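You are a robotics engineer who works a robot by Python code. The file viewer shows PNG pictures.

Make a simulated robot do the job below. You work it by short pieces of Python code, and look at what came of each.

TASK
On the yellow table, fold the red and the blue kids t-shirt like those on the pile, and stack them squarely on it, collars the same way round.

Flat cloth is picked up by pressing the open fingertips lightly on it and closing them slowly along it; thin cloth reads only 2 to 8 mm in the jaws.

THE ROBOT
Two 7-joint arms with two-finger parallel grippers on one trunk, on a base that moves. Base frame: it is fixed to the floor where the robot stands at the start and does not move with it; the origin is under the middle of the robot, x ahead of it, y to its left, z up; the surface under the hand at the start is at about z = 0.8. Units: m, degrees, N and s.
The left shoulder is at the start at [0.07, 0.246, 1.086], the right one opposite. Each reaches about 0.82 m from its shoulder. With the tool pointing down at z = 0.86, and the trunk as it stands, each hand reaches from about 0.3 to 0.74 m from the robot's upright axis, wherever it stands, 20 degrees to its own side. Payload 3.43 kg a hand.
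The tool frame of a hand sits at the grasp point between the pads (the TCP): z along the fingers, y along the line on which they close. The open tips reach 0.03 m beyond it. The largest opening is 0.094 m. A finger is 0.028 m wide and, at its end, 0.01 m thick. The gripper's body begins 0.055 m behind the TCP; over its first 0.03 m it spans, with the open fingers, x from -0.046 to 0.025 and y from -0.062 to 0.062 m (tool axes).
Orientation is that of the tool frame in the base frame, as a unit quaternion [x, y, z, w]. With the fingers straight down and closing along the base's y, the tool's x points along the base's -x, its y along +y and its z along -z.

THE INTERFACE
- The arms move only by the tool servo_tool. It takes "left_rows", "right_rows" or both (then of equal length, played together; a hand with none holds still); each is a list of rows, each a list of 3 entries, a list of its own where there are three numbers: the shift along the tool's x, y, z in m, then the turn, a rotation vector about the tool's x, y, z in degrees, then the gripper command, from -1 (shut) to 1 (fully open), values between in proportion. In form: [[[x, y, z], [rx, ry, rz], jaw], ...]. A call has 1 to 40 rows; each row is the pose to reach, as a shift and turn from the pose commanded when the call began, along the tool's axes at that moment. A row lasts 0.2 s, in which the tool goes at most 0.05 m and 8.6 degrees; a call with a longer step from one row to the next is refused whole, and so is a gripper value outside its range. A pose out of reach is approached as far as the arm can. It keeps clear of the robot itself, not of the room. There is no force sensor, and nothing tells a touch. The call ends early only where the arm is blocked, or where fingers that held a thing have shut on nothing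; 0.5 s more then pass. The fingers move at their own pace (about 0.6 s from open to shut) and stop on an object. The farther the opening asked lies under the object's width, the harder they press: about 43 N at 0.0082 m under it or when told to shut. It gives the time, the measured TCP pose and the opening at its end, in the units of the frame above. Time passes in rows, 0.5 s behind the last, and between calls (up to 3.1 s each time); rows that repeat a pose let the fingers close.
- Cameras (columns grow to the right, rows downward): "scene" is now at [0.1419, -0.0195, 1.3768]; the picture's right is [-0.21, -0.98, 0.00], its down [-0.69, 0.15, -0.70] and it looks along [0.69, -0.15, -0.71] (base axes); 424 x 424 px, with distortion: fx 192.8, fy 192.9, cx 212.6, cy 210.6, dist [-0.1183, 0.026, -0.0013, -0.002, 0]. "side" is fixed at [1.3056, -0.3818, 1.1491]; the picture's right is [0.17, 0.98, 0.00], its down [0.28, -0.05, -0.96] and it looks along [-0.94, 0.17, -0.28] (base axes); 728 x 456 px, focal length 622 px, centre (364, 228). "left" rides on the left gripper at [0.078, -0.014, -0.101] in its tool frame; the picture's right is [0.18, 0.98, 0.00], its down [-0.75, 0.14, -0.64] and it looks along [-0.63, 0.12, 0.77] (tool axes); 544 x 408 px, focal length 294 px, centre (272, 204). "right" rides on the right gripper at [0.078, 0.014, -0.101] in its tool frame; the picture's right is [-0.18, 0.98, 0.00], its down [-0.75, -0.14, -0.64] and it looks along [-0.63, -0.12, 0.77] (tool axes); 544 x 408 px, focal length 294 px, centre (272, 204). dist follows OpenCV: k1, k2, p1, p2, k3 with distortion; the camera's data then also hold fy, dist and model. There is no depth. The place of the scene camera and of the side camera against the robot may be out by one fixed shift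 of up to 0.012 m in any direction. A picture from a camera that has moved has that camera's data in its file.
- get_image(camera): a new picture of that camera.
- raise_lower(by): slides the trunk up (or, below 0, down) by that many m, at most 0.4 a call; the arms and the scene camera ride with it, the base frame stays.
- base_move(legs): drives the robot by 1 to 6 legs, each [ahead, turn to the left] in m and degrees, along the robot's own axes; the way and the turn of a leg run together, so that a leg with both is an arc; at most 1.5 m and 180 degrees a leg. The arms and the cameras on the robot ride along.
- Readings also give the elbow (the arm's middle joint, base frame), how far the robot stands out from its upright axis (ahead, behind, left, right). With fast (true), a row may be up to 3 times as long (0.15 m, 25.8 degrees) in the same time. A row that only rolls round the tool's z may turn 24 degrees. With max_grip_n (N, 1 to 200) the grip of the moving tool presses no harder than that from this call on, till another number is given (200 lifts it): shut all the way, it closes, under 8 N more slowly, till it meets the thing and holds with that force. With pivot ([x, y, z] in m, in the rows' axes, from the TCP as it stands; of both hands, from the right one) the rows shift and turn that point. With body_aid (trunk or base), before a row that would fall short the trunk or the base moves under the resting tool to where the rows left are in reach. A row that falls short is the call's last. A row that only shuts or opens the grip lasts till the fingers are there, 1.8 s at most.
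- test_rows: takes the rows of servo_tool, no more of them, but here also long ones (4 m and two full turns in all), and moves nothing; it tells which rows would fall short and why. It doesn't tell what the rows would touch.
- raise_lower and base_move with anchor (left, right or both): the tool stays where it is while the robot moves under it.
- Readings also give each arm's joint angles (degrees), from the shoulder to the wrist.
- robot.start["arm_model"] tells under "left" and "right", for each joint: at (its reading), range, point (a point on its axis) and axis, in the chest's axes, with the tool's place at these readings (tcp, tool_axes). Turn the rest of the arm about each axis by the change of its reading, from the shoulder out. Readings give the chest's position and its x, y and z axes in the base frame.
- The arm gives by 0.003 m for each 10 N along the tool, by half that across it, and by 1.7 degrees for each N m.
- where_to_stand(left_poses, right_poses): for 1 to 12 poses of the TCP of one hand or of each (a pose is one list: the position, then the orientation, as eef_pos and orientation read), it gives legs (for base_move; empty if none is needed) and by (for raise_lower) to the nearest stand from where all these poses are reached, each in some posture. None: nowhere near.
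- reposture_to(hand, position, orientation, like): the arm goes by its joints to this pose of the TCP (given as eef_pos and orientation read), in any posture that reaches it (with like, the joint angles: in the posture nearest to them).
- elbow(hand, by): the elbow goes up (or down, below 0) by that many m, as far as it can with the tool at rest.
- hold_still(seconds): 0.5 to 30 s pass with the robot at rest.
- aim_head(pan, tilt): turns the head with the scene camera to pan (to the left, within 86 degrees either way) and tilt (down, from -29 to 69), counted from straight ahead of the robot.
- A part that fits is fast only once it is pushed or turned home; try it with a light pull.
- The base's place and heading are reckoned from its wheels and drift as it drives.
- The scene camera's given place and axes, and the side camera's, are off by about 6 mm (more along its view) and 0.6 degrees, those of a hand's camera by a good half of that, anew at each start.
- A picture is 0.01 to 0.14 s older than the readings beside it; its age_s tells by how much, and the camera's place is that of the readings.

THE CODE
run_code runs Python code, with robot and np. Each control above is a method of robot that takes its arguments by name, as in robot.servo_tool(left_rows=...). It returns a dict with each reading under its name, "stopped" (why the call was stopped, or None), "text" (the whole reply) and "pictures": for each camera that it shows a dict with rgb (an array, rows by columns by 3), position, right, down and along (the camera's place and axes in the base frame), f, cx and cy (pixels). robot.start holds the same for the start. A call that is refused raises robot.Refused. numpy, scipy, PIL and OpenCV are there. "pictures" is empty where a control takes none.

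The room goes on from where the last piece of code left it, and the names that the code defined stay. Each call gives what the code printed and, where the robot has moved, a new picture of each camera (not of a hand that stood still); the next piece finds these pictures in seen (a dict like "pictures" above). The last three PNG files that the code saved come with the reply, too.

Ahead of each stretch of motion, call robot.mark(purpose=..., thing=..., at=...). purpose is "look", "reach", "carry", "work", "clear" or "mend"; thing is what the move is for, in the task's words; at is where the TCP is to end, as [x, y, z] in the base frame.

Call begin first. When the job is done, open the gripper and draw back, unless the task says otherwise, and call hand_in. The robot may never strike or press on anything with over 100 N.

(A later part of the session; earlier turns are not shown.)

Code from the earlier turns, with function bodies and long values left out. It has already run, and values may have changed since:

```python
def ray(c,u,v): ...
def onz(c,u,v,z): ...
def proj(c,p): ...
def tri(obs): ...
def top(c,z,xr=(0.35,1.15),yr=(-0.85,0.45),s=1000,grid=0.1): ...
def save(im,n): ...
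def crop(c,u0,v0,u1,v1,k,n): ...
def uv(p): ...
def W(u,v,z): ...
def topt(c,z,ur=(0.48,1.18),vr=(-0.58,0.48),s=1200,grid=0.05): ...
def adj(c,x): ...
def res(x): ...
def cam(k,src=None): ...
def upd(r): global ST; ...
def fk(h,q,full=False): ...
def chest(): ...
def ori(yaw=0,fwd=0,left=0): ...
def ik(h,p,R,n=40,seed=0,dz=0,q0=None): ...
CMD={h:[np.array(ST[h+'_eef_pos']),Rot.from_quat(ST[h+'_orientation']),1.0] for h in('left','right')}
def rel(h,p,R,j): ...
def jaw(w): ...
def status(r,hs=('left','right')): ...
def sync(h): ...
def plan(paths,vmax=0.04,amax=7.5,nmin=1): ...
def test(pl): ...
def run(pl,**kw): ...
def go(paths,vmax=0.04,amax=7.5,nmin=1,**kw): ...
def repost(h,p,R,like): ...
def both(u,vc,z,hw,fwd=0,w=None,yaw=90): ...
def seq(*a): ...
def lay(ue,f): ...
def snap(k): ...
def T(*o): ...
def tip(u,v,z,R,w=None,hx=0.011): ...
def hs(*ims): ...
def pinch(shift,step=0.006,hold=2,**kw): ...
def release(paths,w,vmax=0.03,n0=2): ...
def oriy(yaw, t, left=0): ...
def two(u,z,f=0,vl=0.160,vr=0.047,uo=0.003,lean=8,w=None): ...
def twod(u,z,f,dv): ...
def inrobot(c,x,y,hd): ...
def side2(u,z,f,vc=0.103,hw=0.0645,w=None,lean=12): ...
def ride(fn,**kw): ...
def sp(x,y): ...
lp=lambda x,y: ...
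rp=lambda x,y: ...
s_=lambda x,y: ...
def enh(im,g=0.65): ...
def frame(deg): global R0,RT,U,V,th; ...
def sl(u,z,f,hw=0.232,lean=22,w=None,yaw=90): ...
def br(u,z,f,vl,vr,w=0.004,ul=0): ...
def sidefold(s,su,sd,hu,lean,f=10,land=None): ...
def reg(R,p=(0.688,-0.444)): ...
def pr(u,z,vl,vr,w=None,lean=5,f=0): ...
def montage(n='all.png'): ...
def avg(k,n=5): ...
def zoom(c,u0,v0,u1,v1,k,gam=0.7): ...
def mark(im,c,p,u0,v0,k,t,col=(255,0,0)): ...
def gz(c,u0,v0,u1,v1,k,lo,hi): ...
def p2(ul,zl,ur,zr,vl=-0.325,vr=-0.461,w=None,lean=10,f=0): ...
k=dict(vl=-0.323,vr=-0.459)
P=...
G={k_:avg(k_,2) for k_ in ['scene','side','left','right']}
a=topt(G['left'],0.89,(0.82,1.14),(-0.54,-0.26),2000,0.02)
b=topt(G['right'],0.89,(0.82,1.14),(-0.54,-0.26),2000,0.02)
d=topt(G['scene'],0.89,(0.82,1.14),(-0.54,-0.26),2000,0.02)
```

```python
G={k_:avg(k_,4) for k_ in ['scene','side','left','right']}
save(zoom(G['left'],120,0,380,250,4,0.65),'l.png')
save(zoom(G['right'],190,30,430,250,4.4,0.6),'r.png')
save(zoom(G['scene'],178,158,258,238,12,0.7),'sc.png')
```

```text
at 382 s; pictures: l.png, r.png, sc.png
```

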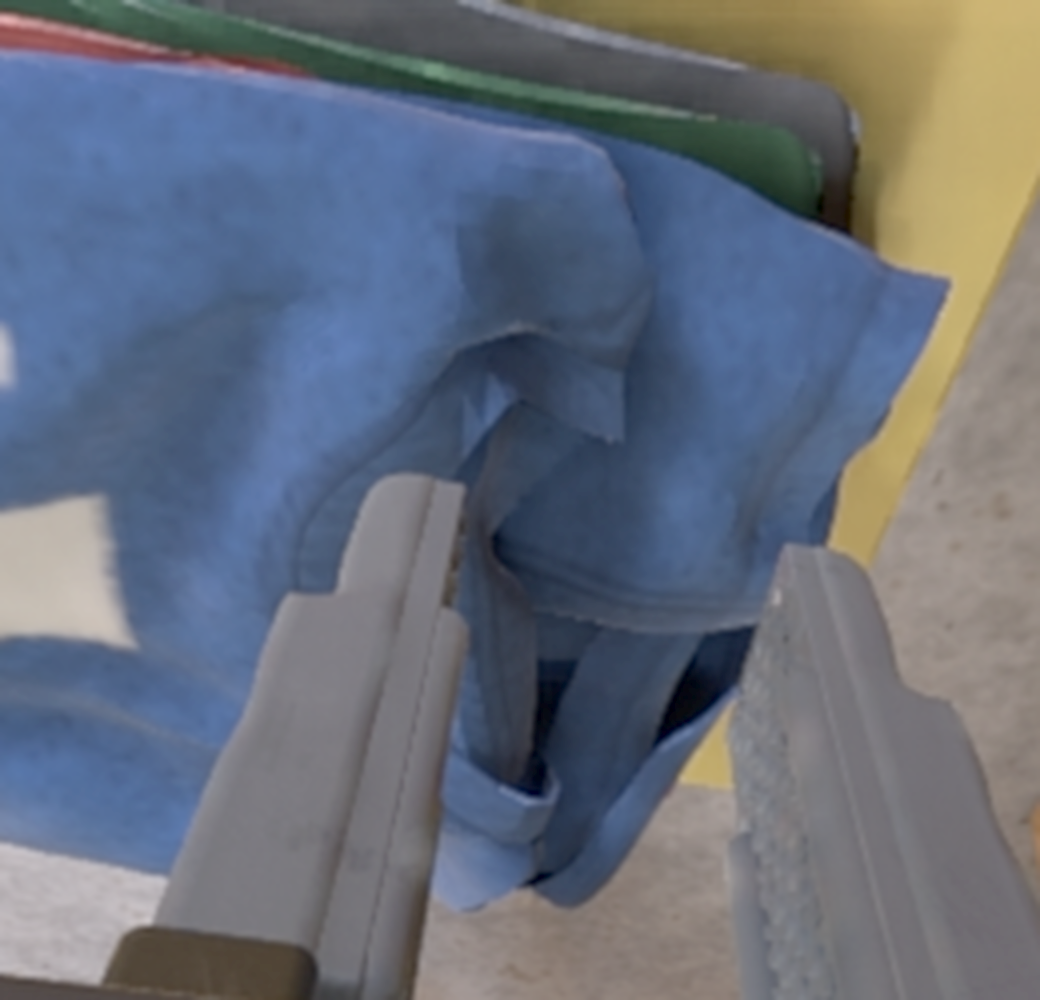

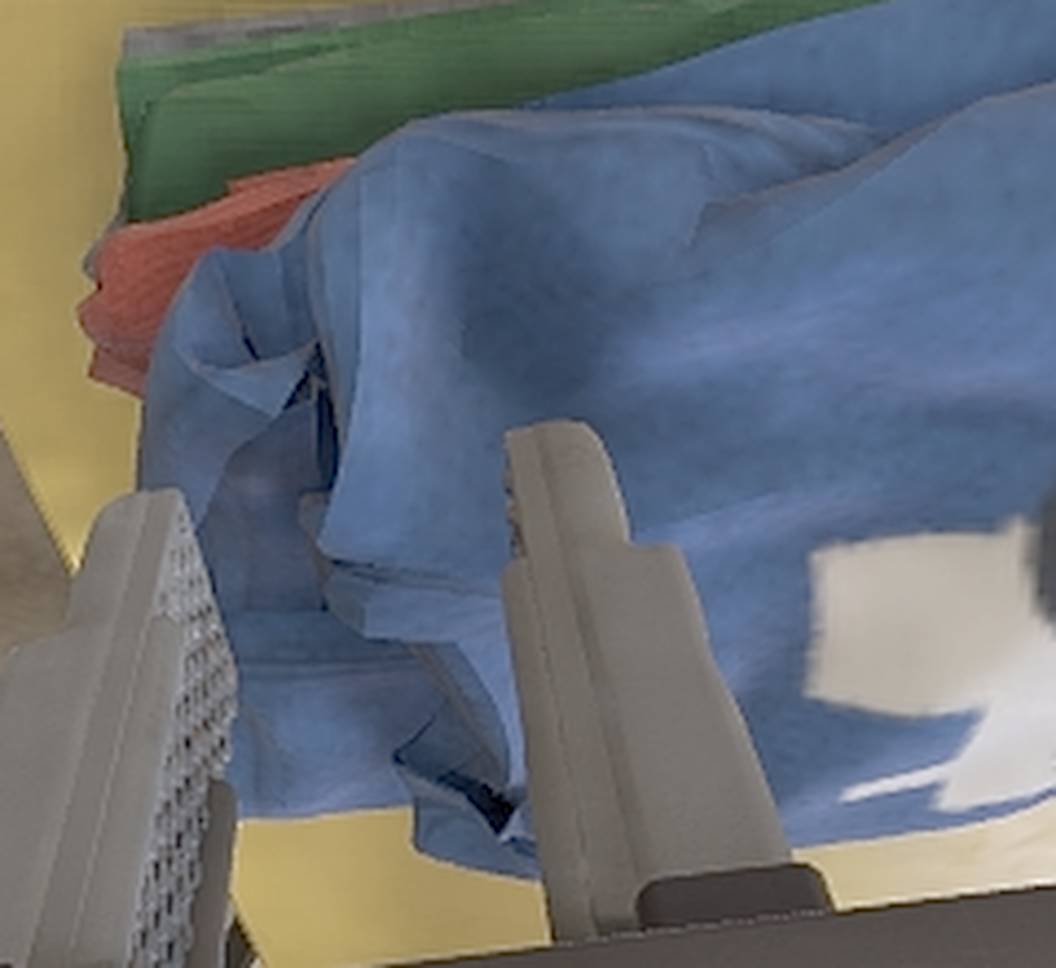

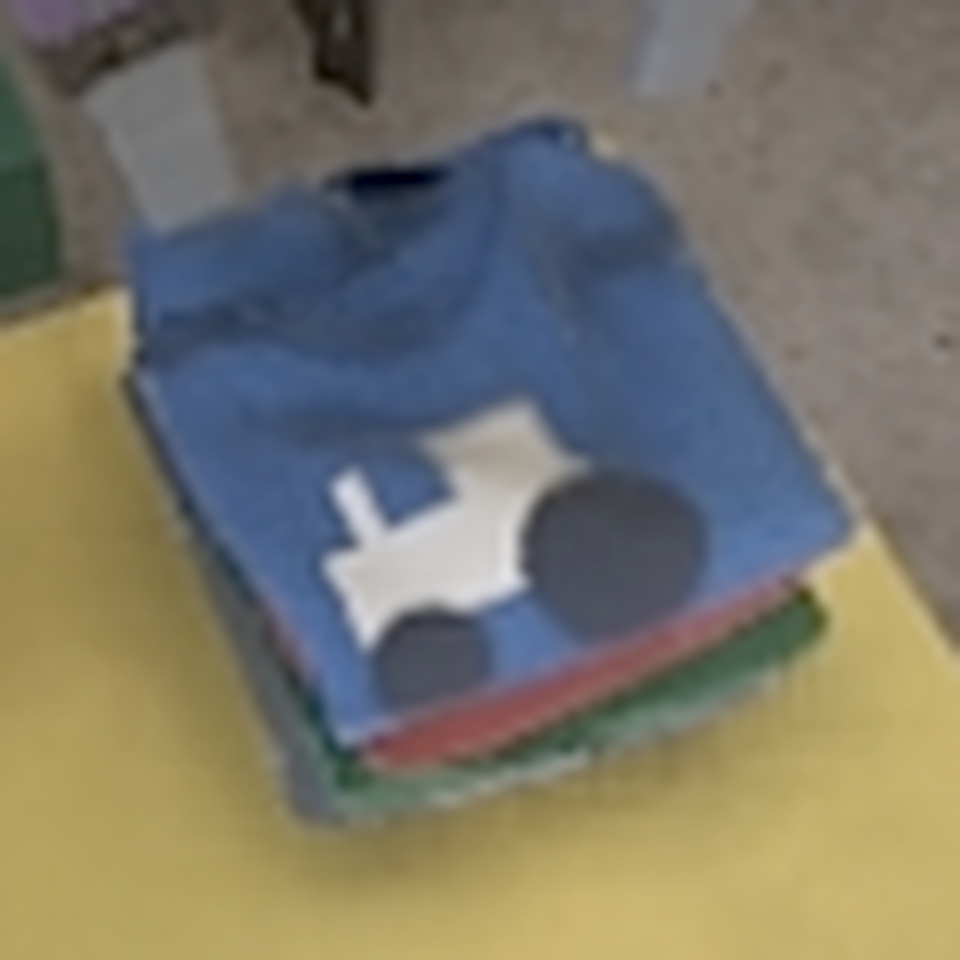

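```python
L=lambda x,y:(G['left'],120+x/4,y/4); Rg=lambda x,y:(G['right'],190+x/4.4,30+y/4.4); Sc=lambda x,y:(G['scene'],178+x/12-0.5,158+y/12-0.5)
print('L neck tip',T(L(620,440),Rg(395,757)))
print('L sh corner',T(L(595,142),Sc(135,365)))
print('L sh far',T(L(650,290),Rg(415,845)))
print('L hem corner',T(L(948,282),Sc(128,238)))
print('L flap corner',T(L(780,615),Rg(235,640)))
print('R neck tip',T(L(550,795),Rg(322,555)),T(Sc(490,160),Rg(322,555)))
print('R sh corner',T(L(470,905),Rg(400,130)),T(Sc(665,205),Rg(370,150)))
print('R hem top',T(L(575,903),Rg(215,252)),T(Sc(570,125),Rg(215,252)))
print('cab TR',T(L(135,648),Rg(815,550)),'cab TL',T(L(105,497),Rg(808,695)))
print('fold L',T((G['side'],79,326),Sc(335,745)),'fold R',T((G['right'],500,20),Sc(855,530)))
```

```text
L neck tip (array([ 1.043 , -0.3441,  0.8786]), [0.0004, 0.0004])
L sh corner (array([ 1.0295, -0.2964,  0.8791]), [0.0024, 0.0024])
L sh far (array([ 1.0428, -0.3136,  0.8816]), [0.001, 0.001])
L hem corner (array([ 1.0994, -0.3166,  0.8576]), [0.0036, 0.0036])
L flap corner (array([ 1.0785, -0.3815,  0.8733]), [0.0071, 0.0071])
R neck tip (array([ 1.043 , -0.4239,  0.8994]), [0.0006, 0.0006]) (array([ 1.0425, -0.4303,  0.9074]), [0.0002, 0.0002])
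R sh corner (array([ 1.0236, -0.4877,  0.888 ]), [0.0055, 0.0055]) (array([ 1.0218, -0.4853,  0.8841]), [0.0016, 0.0016])
R hem top (array([ 1.0524, -0.4765,  0.8901]), [0.0041, 0.0041]) (array([ 1.0539, -0.472 ,  0.8902]), [0.0068, 0.0068])
cab TR (array([ 0.9545, -0.4009,  0.895 ]), [0.002, 0.002]) cab TL (array([ 0.9538, -0.3627,  0.8961]), [0.0017, 0.0017])
fold L (array([ 0.8704, -0.3035,  0.8897]), [0.0019, 0.0019]) fold R (array([ 0.8821, -0.4804,  0.8779]), [0.0019, 0.0019])
at 382 s; pictures: none, as the robot has not moved
```

```python
robot.mark(purpose="work",thing="blue t-shirt",at=list(map(float,W(1.028,-0.39,0.9))))
k=dict(vl=-0.319,vr=-0.462,lean=6)
r=go(seq(p2(1.034,0.9,1.023,0.91,w=0.035,**k),p2(1.033,0.867,1.022,0.873,w=0.035,**k)),vmax=0.022)
r=pinch({'left':(0.010,0,0),'right':(0.011,0,0)},step=0.006)
G={k_:avg(k_,2) for k_ in ['left','right']}
save(np.hstack([zoom(G['left'],150,30,400,260,3,0.65),zoom(G['right'],150,30,400,260,3,0.6)]),'lr.png')
```

```text
5 rows: every row is in reach
t 384.2 stopped None chest [ 0.453  -0.1417  1.1945] head -32.9
  left [ 1.0303 -0.3179  0.8993] cmd [ 1.033  -0.3159  0.898 ] dang 0.5 w 0.0348 [89.7, 2.2, 68.0, 51.9, -50.7, -78.9, -4.9] elb [ 0.8628 -0.0205  1.182 ]
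  right [ 1.0205 -0.4669  0.9047] cmd [ 1.022  -0.4651  0.904 ] dang 0.8 w 0.0352 [95.7, 16.8, 56.0, 53.4, -36.5, -79.4, -55.3] elb [ 0.7076 -0.5343  1.206 ]
t 386.0 stopped None chest [ 0.4528 -0.1417  1.1945] head -32.9
  left [ 1.0399 -0.3178  0.9   ] cmd [ 1.043  -0.3159  0.898 ] dang 0.5 w 0.003 [88.9, 0.8, 68.4, 47.8, -49.6, -80.1, -7.1] elb [ 0.8597 -0.0277  1.178 ]
  right [ 1.0307 -0.4669  0.9046] cmd [ 1.033  -0.4651  0.904 ] dang 0.8 w 0.003 [94.1, 14.2, 56.6, 47.7, -34.9, -81.4, -56.8] elb [ 0.7146 -0.5228  1.199 ]
at 389 s; pictures: scene, right, left, side, lr.png
```

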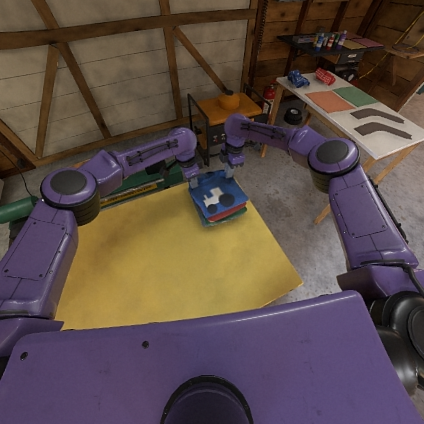

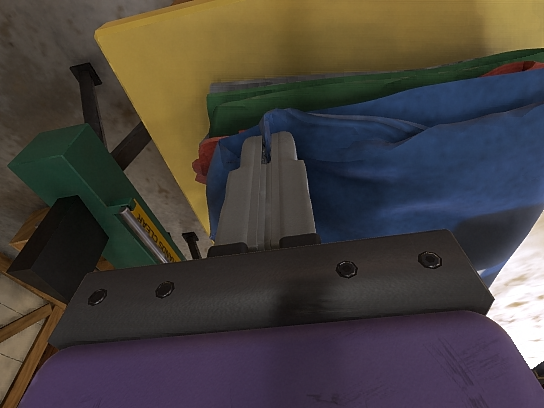

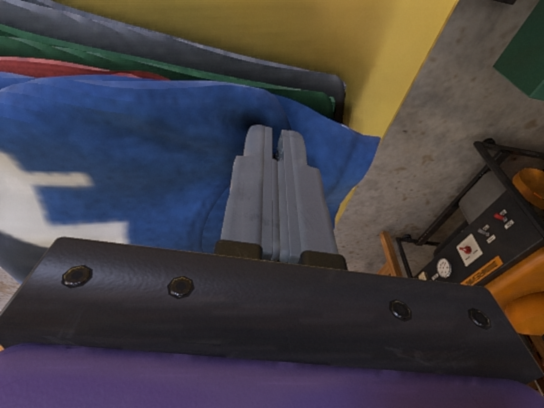

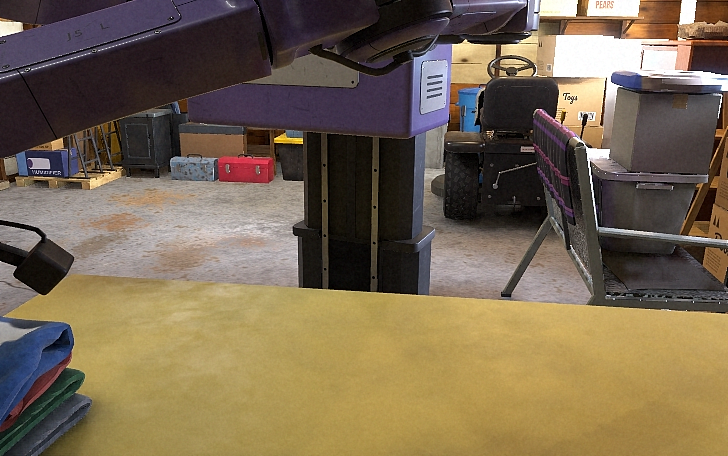

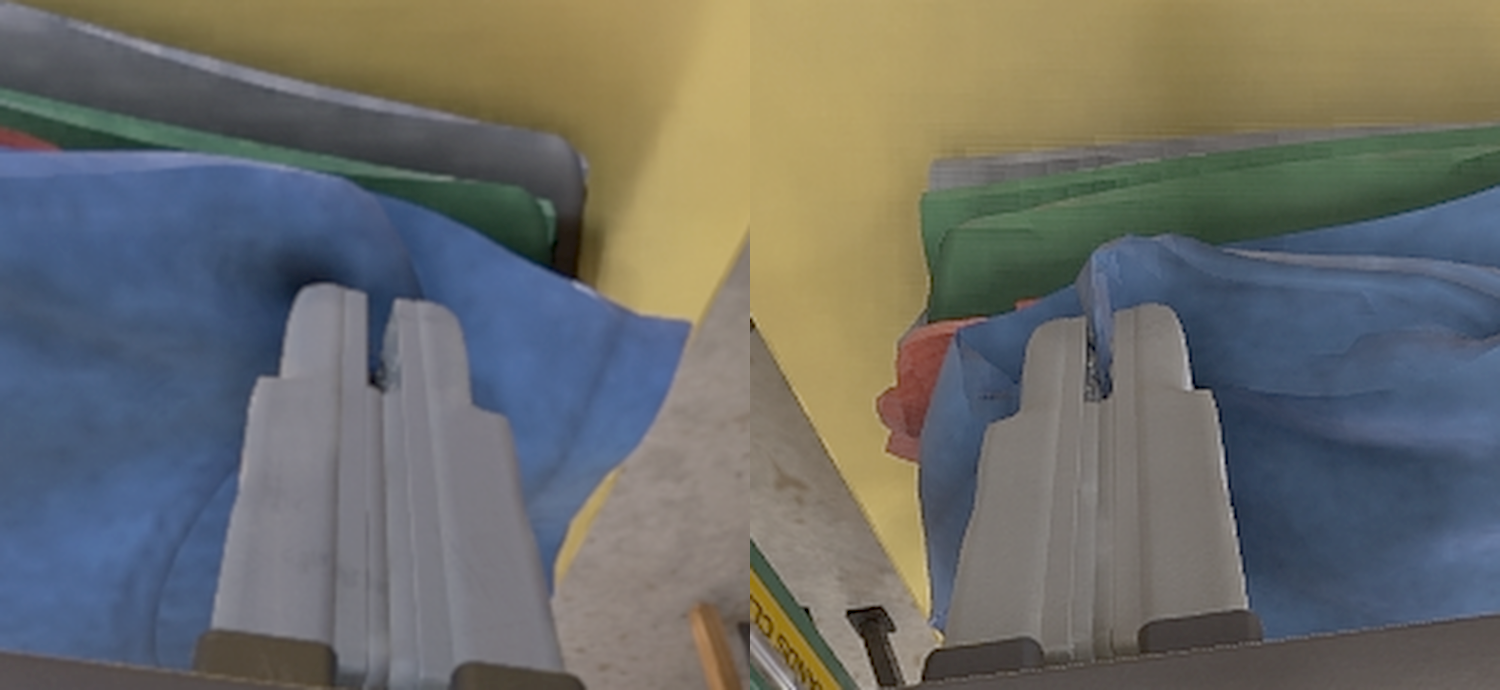

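```python
robot.mark(purpose="work",thing="blue t-shirt",at=list(map(float,W(1.06,-0.39,0.925))))
k=dict(vl=-0.323,vr=-0.462,lean=6)
r=go(seq(p2(1.046,0.892,1.037,0.897,**k),p2(1.062,0.894,1.054,0.899,**k)),vmax=0.012)
G={k_:avg(k_,2) for k_ in ['scene','side','left','right']}
a=topt(G['left'],0.885,(0.82,1.14),(-0.54,-0.26),2000,0.02); b=topt(G['right'],0.885,(0.82,1.14),(-0.54,-0.26),2000,0.02); d=topt(G['scene'],0.89,(0.82,1.14),(-0.54,-0.26),2000,0.02)
save(np.hstack([enh(a),enh(b),enh(d)]),'top.png')
```

```text
4 rows: every row is in reach
t 391.0 stopped None chest [ 0.4527 -0.1416  1.1945] head -32.9
  left [ 1.0591 -0.3219  0.9267] cmd [ 1.062  -0.3199  0.925 ] dang 0.6 w 0.003 [89.7, -2.7, 69.5, 39.1, -45.4, -85.2, -10.2] elb [ 0.8532 -0.0443  1.183 ]
  right [ 1.0522 -0.4672  0.9308] cmd [ 1.054  -0.4651  0.93  ] dang 0.8 w 0.003 [93.0, 8.5, 58.0, 35.6, -30.0, -88.7, -58.6] elb [ 0.7252 -0.4956  1.194 ]
at 391 s; pictures: scene, right, left, side, top.png
```

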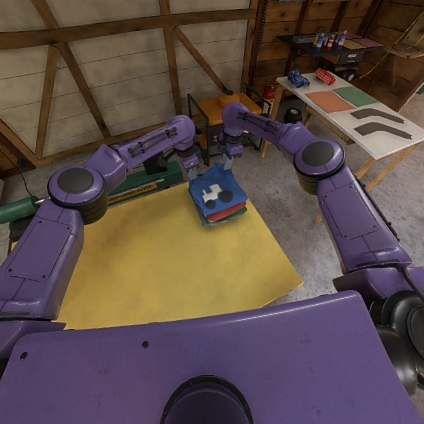

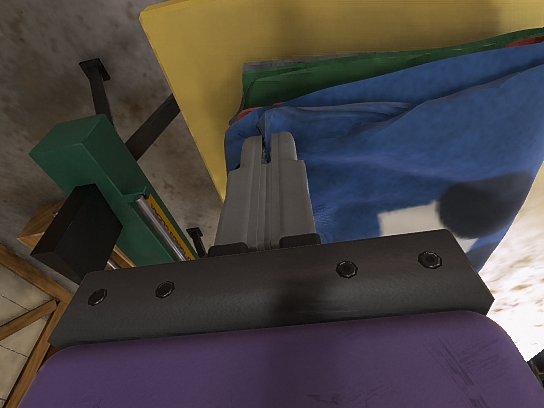

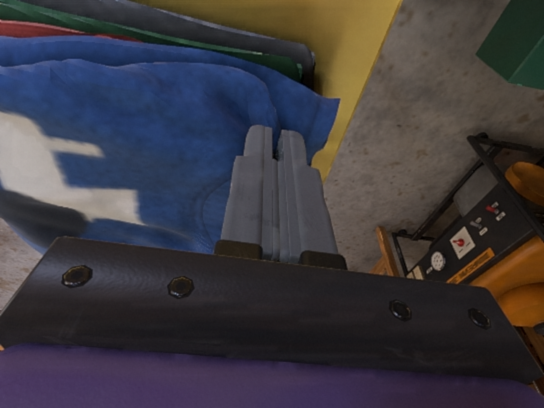

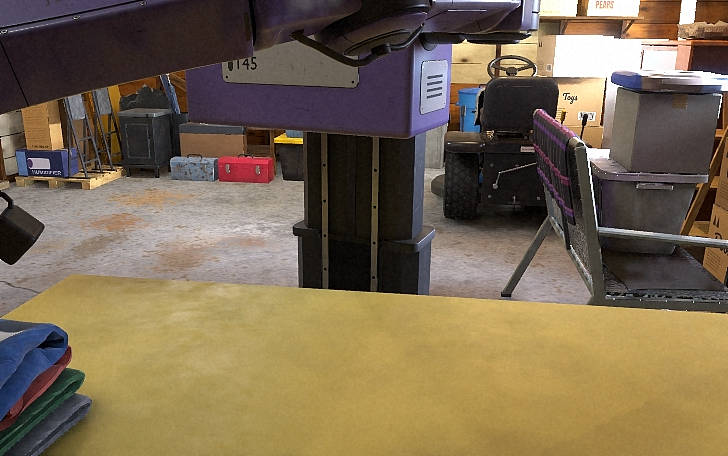

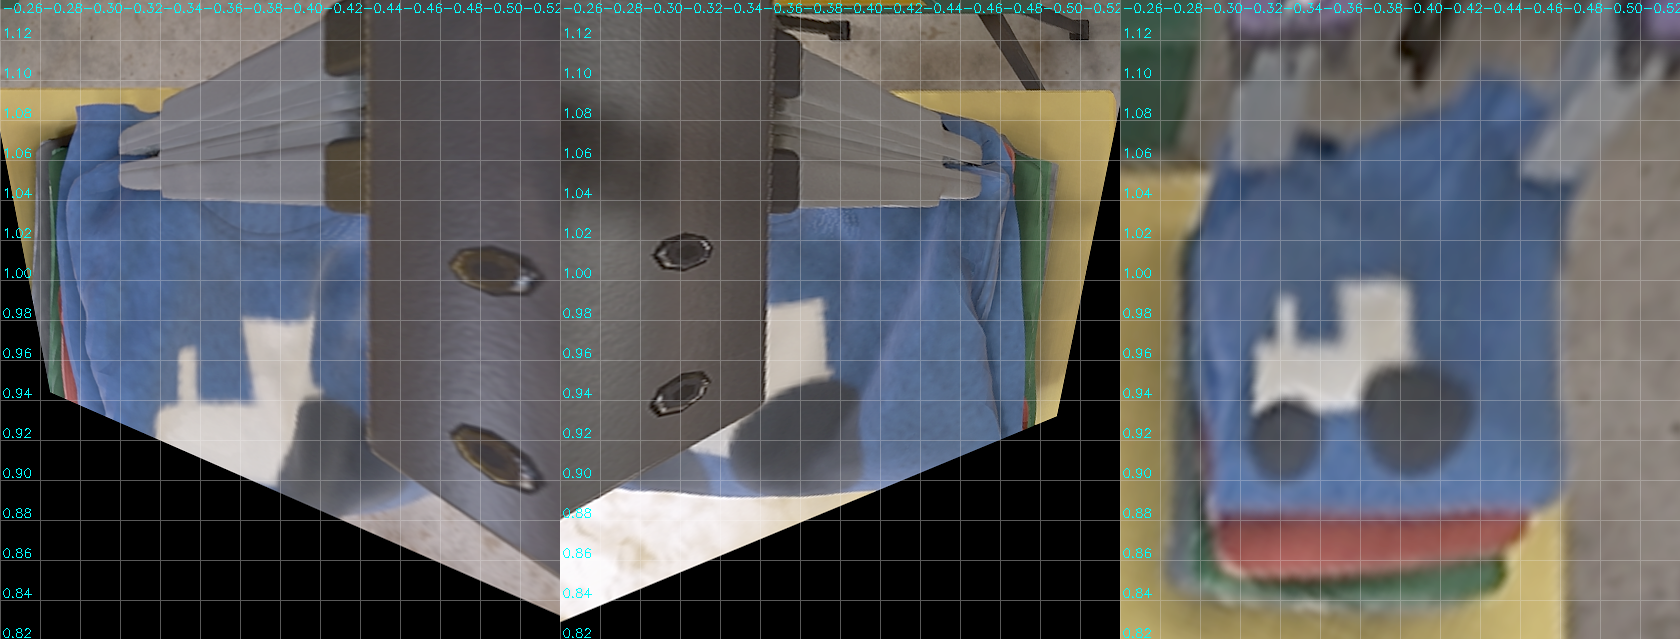

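```python
r=go(seq(p2(1.068,0.874,1.055,0.877,**k)),vmax=0.012)
robot.mark(purpose="clear",thing="blue t-shirt",at=list(map(float,W(1.04,-0.39,0.97))))
pl={}
for h in ['left','right']:
    pl[h]=[(CMD[h][0]+W(0.009,0,0.001),CMD[h][1],jaw(0.022))]*2
run(pl)
r=go(seq(p2(1.075,0.912,1.064,0.918,w=0.026,**k),p2(1.04,0.945,1.035,0.945,w=0.03,**k)),vmax=0.022)
G={k_:avg(k_,3) for k_ in ['scene','side','left','right']}
a=topt(G['left'],0.885,(0.82,1.14),(-0.54,-0.26),2000,0.02); b=topt(G['right'],0.885,(0.82,1.14),(-0.54,-0.26),2000,0.02); d=topt(G['scene'],0.89,(0.82,1.14),(-0.54,-0.26),2000,0.02)
save(np.hstack([enh(a),enh(b),enh(d)]),'top.png')
save(np.hstack([zoom(G['left'],150,0,400,260,3.2,0.65),zoom(G['right'],150,0,400,260,3.2,0.6)]),'lr.png')
```

```text
2 rows: every row is in reach
t 392.3 stopped None chest [ 0.4527 -0.1416  1.1945] head -32.9
  left [ 1.0649 -0.3214  0.9066] cmd [ 1.068  -0.3199  0.905 ] dang 0.5 w 0.003 [86.8, -5.3, 68.9, 33.2, -45.6, -84.2, -13.6] elb [ 0.8472 -0.0555  1.168 ]
  right [ 1.0526 -0.4675  0.9092] cmd [ 1.055  -0.4651  0.908 ] dang 0.8 w 0.003 [90.3, 7.1, 57.4, 32.7, -30.5, -87.0, -60.5] elb [ 0.7273 -0.4886  1.18  ]
t 393.5 stopped None chest [ 0.4525 -0.1418  1.1945] head -32.9
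  left [ 1.0736 -0.3215  0.9075] cmd [ 1.077  -0.3199  0.906 ] dang 0.2 w 0.0222 [85.3, -8.8, 69.5, 25.1, -44.4, -86.5, -16.9] elb [ 0.8373 -0.071   1.161 ]
  right [ 1.0621 -0.4676  0.9099] cmd [ 1.064  -0.4651  0.909 ] dang 0.8 w 0.0218 [86.7, 1.3, 58.7, 19.9, -28.2, -91.8, -63.5] elb [ 0.7341 -0.4594  1.162 ]
5 rows: every row is in reach
t 395.3 stopped None chest [ 0.4536 -0.142   1.1965] head -32.9
  left [ 1.0376 -0.3219  0.9771] cmd [ 1.04   -0.3199  0.976 ] dang 0.1 w 0.0311 [95.5, 2.8, 72.9, 52.2, -46.1, -89.1, -0.9] elb [ 0.8631 -0.0183  1.216 ]
  right [ 1.0342 -0.4668  0.9764] cmd [ 1.035  -0.4651  0.976 ] dang 0.8 w 0.0289 [100.3, 16.3, 60.2, 50.8, -32.8, -89.7, -51.6] elb [ 0.7077 -0.5311  1.233 ]
at 395 s; pictures: scene, right, left, side, top.png, lr.png
```

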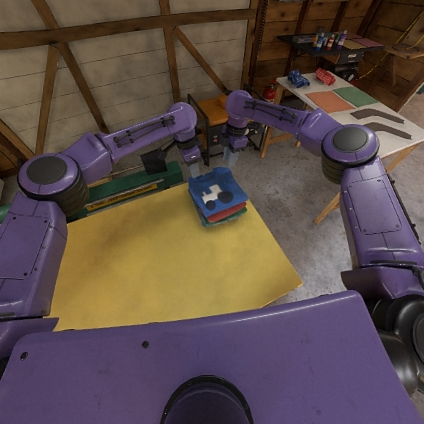

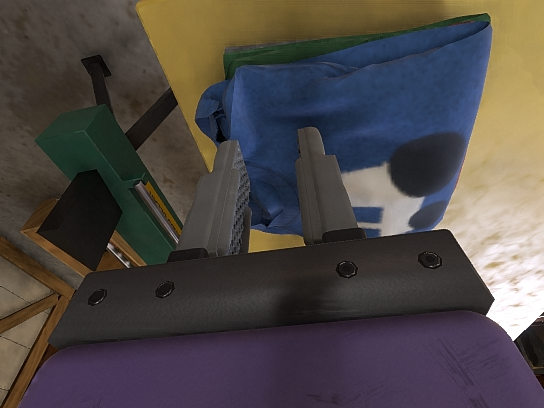

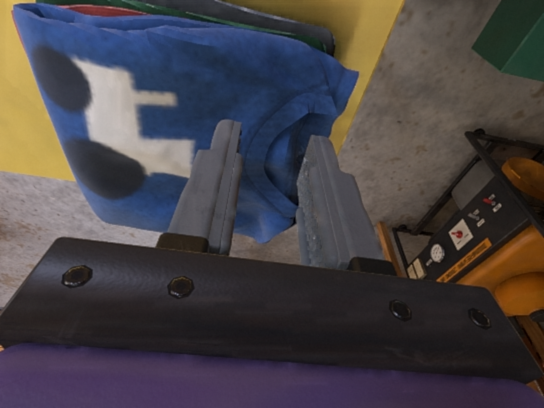

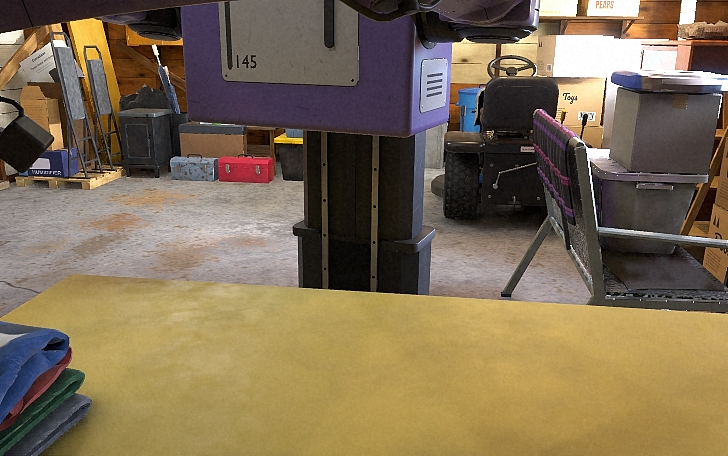

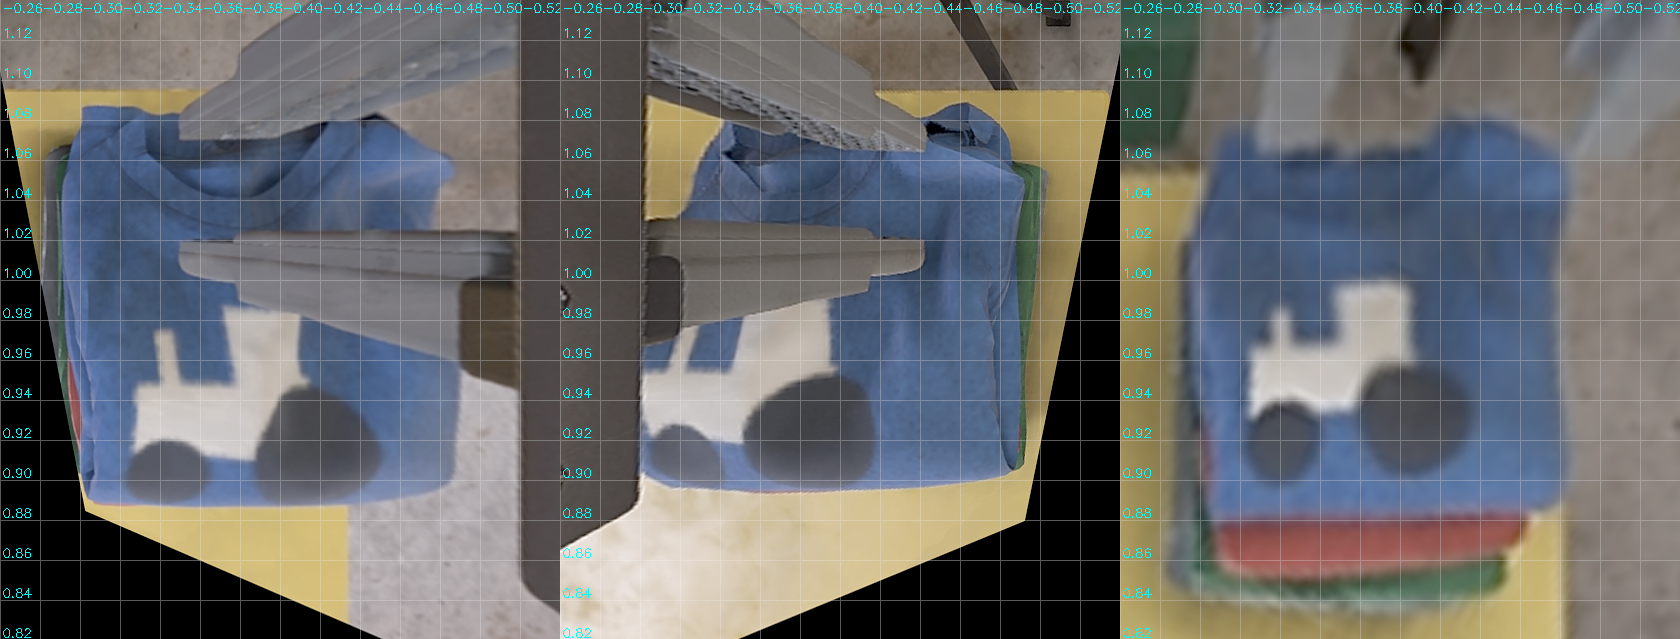

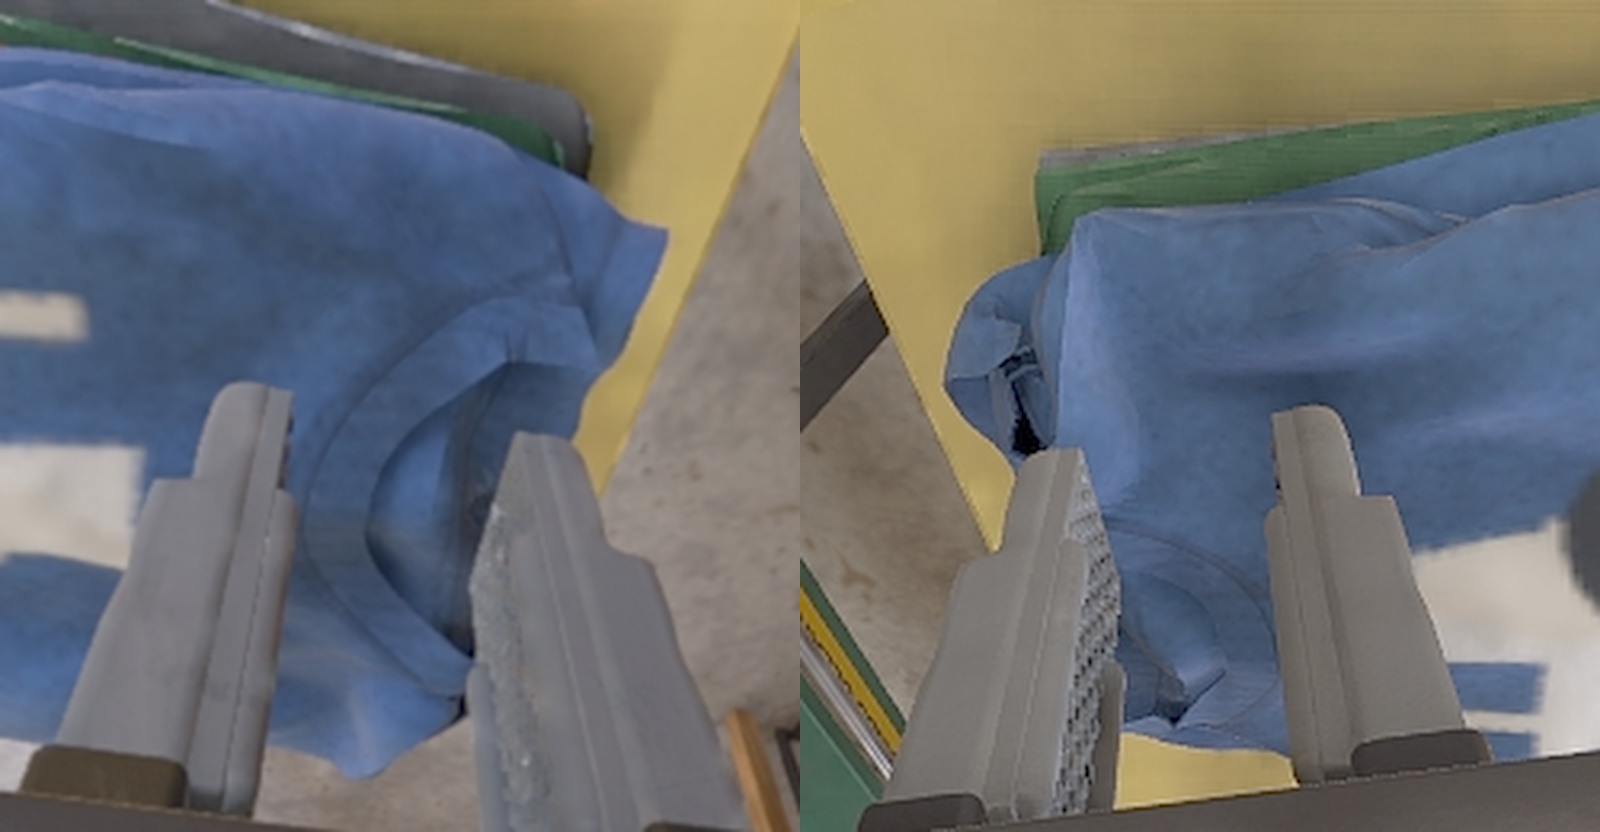

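```python
L=lambda x,y:(G['left'],150+x/3.2,y/3.2); Rg=lambda x,y:(G['right'],150+(x-800)/3.2,y/3.2)
print('L neck tip',T(L(597,362),Rg(1225,672)))
print('R sh corner',T(L(358,778),Rg(1080,215)))
print('neck bottom',T(L(368,530),Rg(1220,620)))
print('cab TR',T((G['left'],190,177),(G['right'],341,174)))
save(zoom(G['scene'],178,158,258,238,12,0.7),'sc.png')
crop(G['side'],0,280,160,456,5,'sd.png')
print('fold L',T((G['side'],68,338),(G['scene'],205,216)))
print('fold R',T((G['right'],491,27),(G['scene'],247,198)))
print('green near L',T((G['side'],84,376),(G['scene'],205.5,223)),'green near R',T((G['right'],489,15),(G['scene'],246.3,209.5)))
```

```text
L neck tip (array([ 1.0664, -0.3374,  0.87  ]), [0.0204, 0.0204])
R sh corner (array([ 1.054 , -0.4903,  0.8821]), [0.0036, 0.0036])
neck bottom (array([ 1.0422, -0.3831,  0.887 ]), [0.0003, 0.0003])
cab TR (array([ 0.9888, -0.4002,  0.8942]), [0.003, 0.003])
fold L (array([ 0.8859, -0.3071,  0.8854]), [0.0003, 0.0003])
fold R (array([ 0.8989, -0.4824,  0.879 ]), [0.0014, 0.0014])
green near L (array([ 0.8792, -0.3035,  0.8439]), [0.0021, 0.0021]) green near R (array([ 0.8759, -0.4742,  0.8362]), [0.0013, 0.0013])
at 395 s; pictures: sc.png, sd.png
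```

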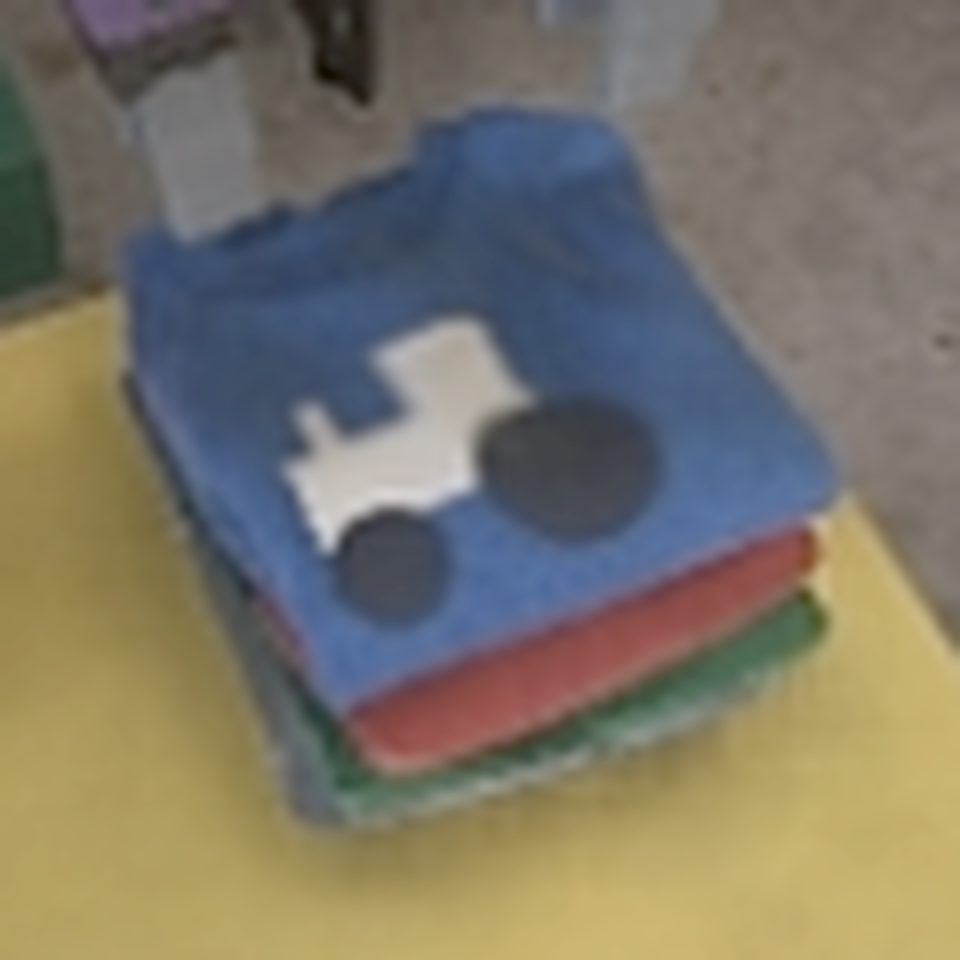

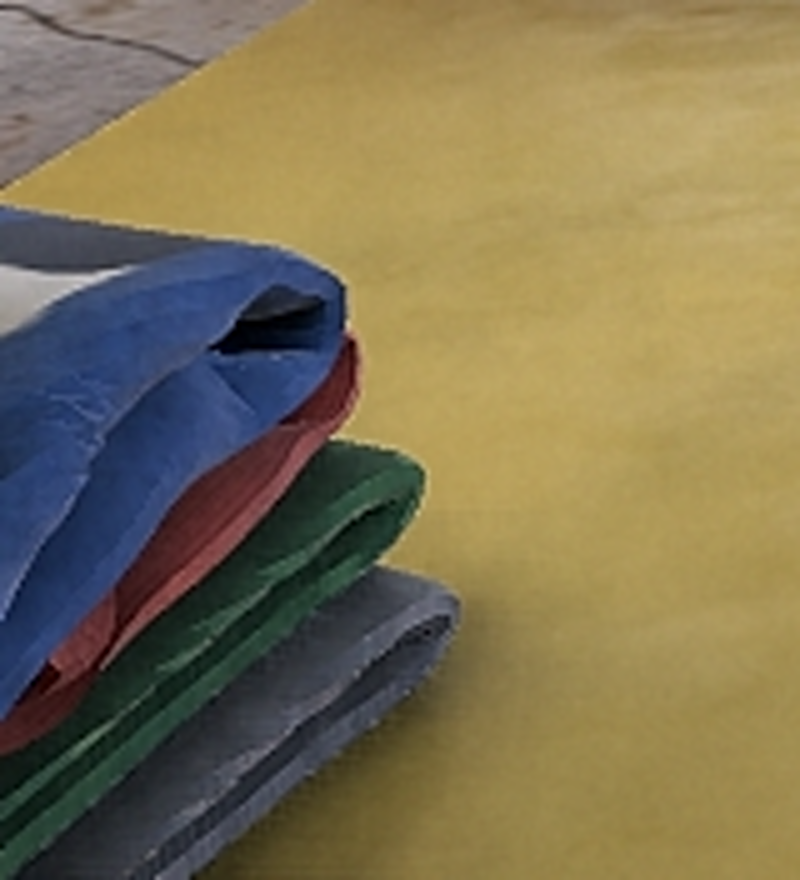

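```python
robot.mark(purpose="work",thing="blue t-shirt",at=list(map(float,W(1.056,-0.457,0.9))))
r=go({'right':[tip(1.052,-0.458,0.91,ori(90,0,5),0.016),tip(1.056,-0.457,0.868,ori(90,0,4),0.016)]},vmax=0.02)
robot.mark(purpose="work",thing="blue t-shirt",at=list(map(float,W(0.915,-0.39,0.9))))
P={'left':[tip(1.02,-0.328,0.943,ori(-90,0,-6),0.025),tip(0.935,-0.34,0.925,ori(-90,0,-6),0.016),tip(0.913,-0.342,0.9,ori(-90,0,-6),0.016),tip(0.909,-0.342,0.87,ori(-90,0,-6),0.016)],
   'right':[tip(1.05,-0.46,0.92,ori(90,0,6),0.016),tip(0.945,-0.452,0.925,ori(90,0,6),0.016),tip(0.922,-0.449,0.9,ori(90,0,6),0.016),tip(0.916,-0.449,0.867,ori(90,0,6),0.016)]}
r=go(P,vmax=[0.025,0.035,0.025,0.015])
```

```text
5 rows: every row is in reach
t 396.7 stopped None chest [ 0.453  -0.1416  1.1965] head -32.9
  left [ 1.0373 -0.3217  0.9775] cmd [ 1.04   -0.3199  0.976 ] dang 0.1 w 0.0311 [95.5, 2.8, 72.9, 52.1, -46.1, -89.2, -0.9] elb [ 0.8631 -0.0183  1.216 ]
  right [ 1.0541 -0.4613  0.8996] cmd [ 1.056  -0.4591  0.8987] dang 0.6 w 0.0159 [88.7, 5.6, 58.4, 31.4, -33.5, -86.4, -59.7] elb [ 0.7294 -0.4817  1.174 ]
9 rows: every row is in reach
t 399.4 stopped None chest [ 0.4526 -0.1415  1.1953] head -32.9
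  left [ 0.9061 -0.3412  0.9029] cmd [ 0.909  -0.3389  0.901 ] dang 0.1 w 0.0163 [96.2, 4.0, 65.2, 79.4, -58.5, -72.3, 18.0] elb [ 0.8652 -0.0114  1.215 ]
  right [ 0.9144 -0.4531  0.8997] cmd [ 0.916  -0.4521  0.898 ] dang 0.6 w 0.0159 [105.7, 34.3, 51.2, 90.9, -51.2, -68.1, -41.6] elb [ 0.6495 -0.6051  1.246 ]
at 400 s; pictures: scene, right, left, side
```

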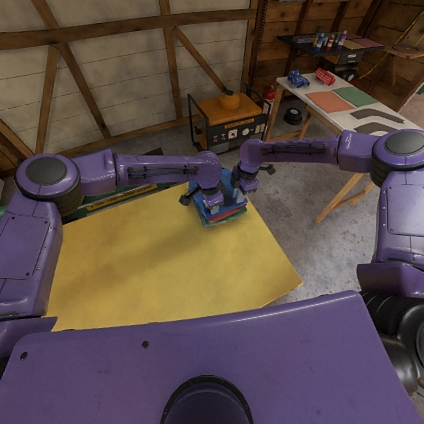

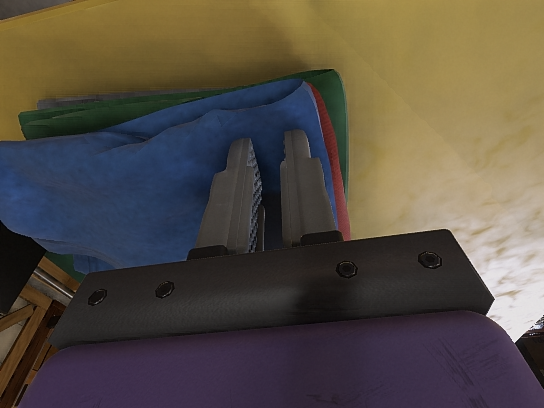

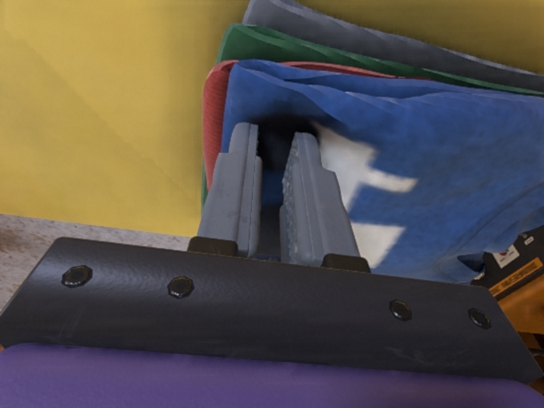

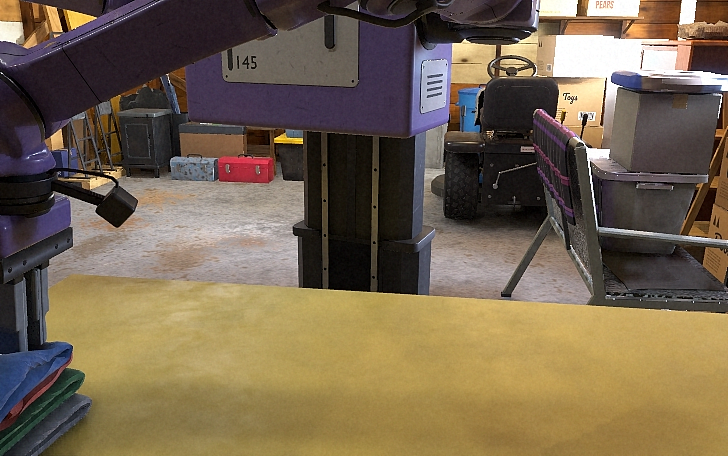

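```python
status(robot.hold_still(seconds=0.5)) if False else None
robot.mark(purpose="work",thing="blue t-shirt",at=list(map(float,W(0.912,-0.39,0.896))))
r=go({'left':[tip(0.909,-0.342,0.866,ori(-90,0,-6),0.016)],'right':[tip(0.916,-0.449,0.863,ori(90,0,6),0.016)]},vmax=0.01)
robot.mark(purpose="clear",thing="blue t-shirt",at=list(map(float,W(0.9,-0.39,1.07))))
P={'left':[tip(0.909,-0.341,0.91,ori(-90,0,-6),0.02),tip(0.91,-0.31,0.98,ori(-90,3,-6),0.07),tip(0.9,-0.27,1.04,ori(-90,6,-6),0.094)],
   'right':[tip(0.916,-0.45,0.91,ori(90,0,6),0.02),tip(0.91,-0.48,0.98,ori(90,3,6),0.07),tip(0.89,-0.51,1.04,ori(90,6,6),0.094)]}
r=go(P,vmax=[0.022,0.035,0.035])
G={k_:avg(k_,3) for k_ in ['scene','side','left','right']}
a=topt(G['left'],0.885,(0.82,1.14),(-0.54,-0.26),2000,0.02); b=topt(G['right'],0.885,(0.82,1.14),(-0.54,-0.26),2000,0.02); d=topt(G['scene'],0.885,(0.82,1.14),(-0.54,-0.26),2000,0.02)
save(np.hstack([enh(a),enh(b),enh(d)]),'top.png')
save(zoom(G['scene'],178,158,258,238,12,0.7),'sc.png')
crop(G['side'],0,280,160,456,5,'sd.png')
```

```text
1 rows: every row is in reach
t 400.4 stopped None chest [ 0.4526 -0.1415  1.1954] head -32.9
  left [ 0.906  -0.3413  0.8995] cmd [ 0.909  -0.3389  0.897 ] dang 0.1 w 0.0163 [95.9, 3.9, 65.0, 79.2, -58.8, -71.9, 17.8] elb [ 0.8655 -0.0124  1.2129]
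  right [ 0.9147 -0.4531  0.8963] cmd [ 0.916  -0.4521  0.894 ] dang 0.6 w 0.0155 [105.3, 34.1, 51.1, 90.6, -51.5, -67.7, -41.8] elb [ 0.6506 -0.6048  1.244 ]
7 rows: every row is in reach
t 402.5 stopped None chest [ 0.453  -0.1415  1.1957] head -32.9
  left [ 0.8941 -0.2675  1.0719] cmd [ 0.8969 -0.2669  1.0708] dang 0.3 w 0.094 [118.6, 21.4, 71.0, 103.2, -47.5, -84.4, 26.6] elb [0.8505 0.0823 1.321 ]
  right [ 0.8851 -0.5125  1.0725] cmd [ 0.8869 -0.5131  1.0708] dang 0.8 w 0.094 [128.8, 51.1, 52.3, 102.2, -40.6, -86.2, -40.2] elb [ 0.5535 -0.6466  1.307 ]
at 403 s; pictures: scene, right, left, side, top.png, sc.png, sd.png
```

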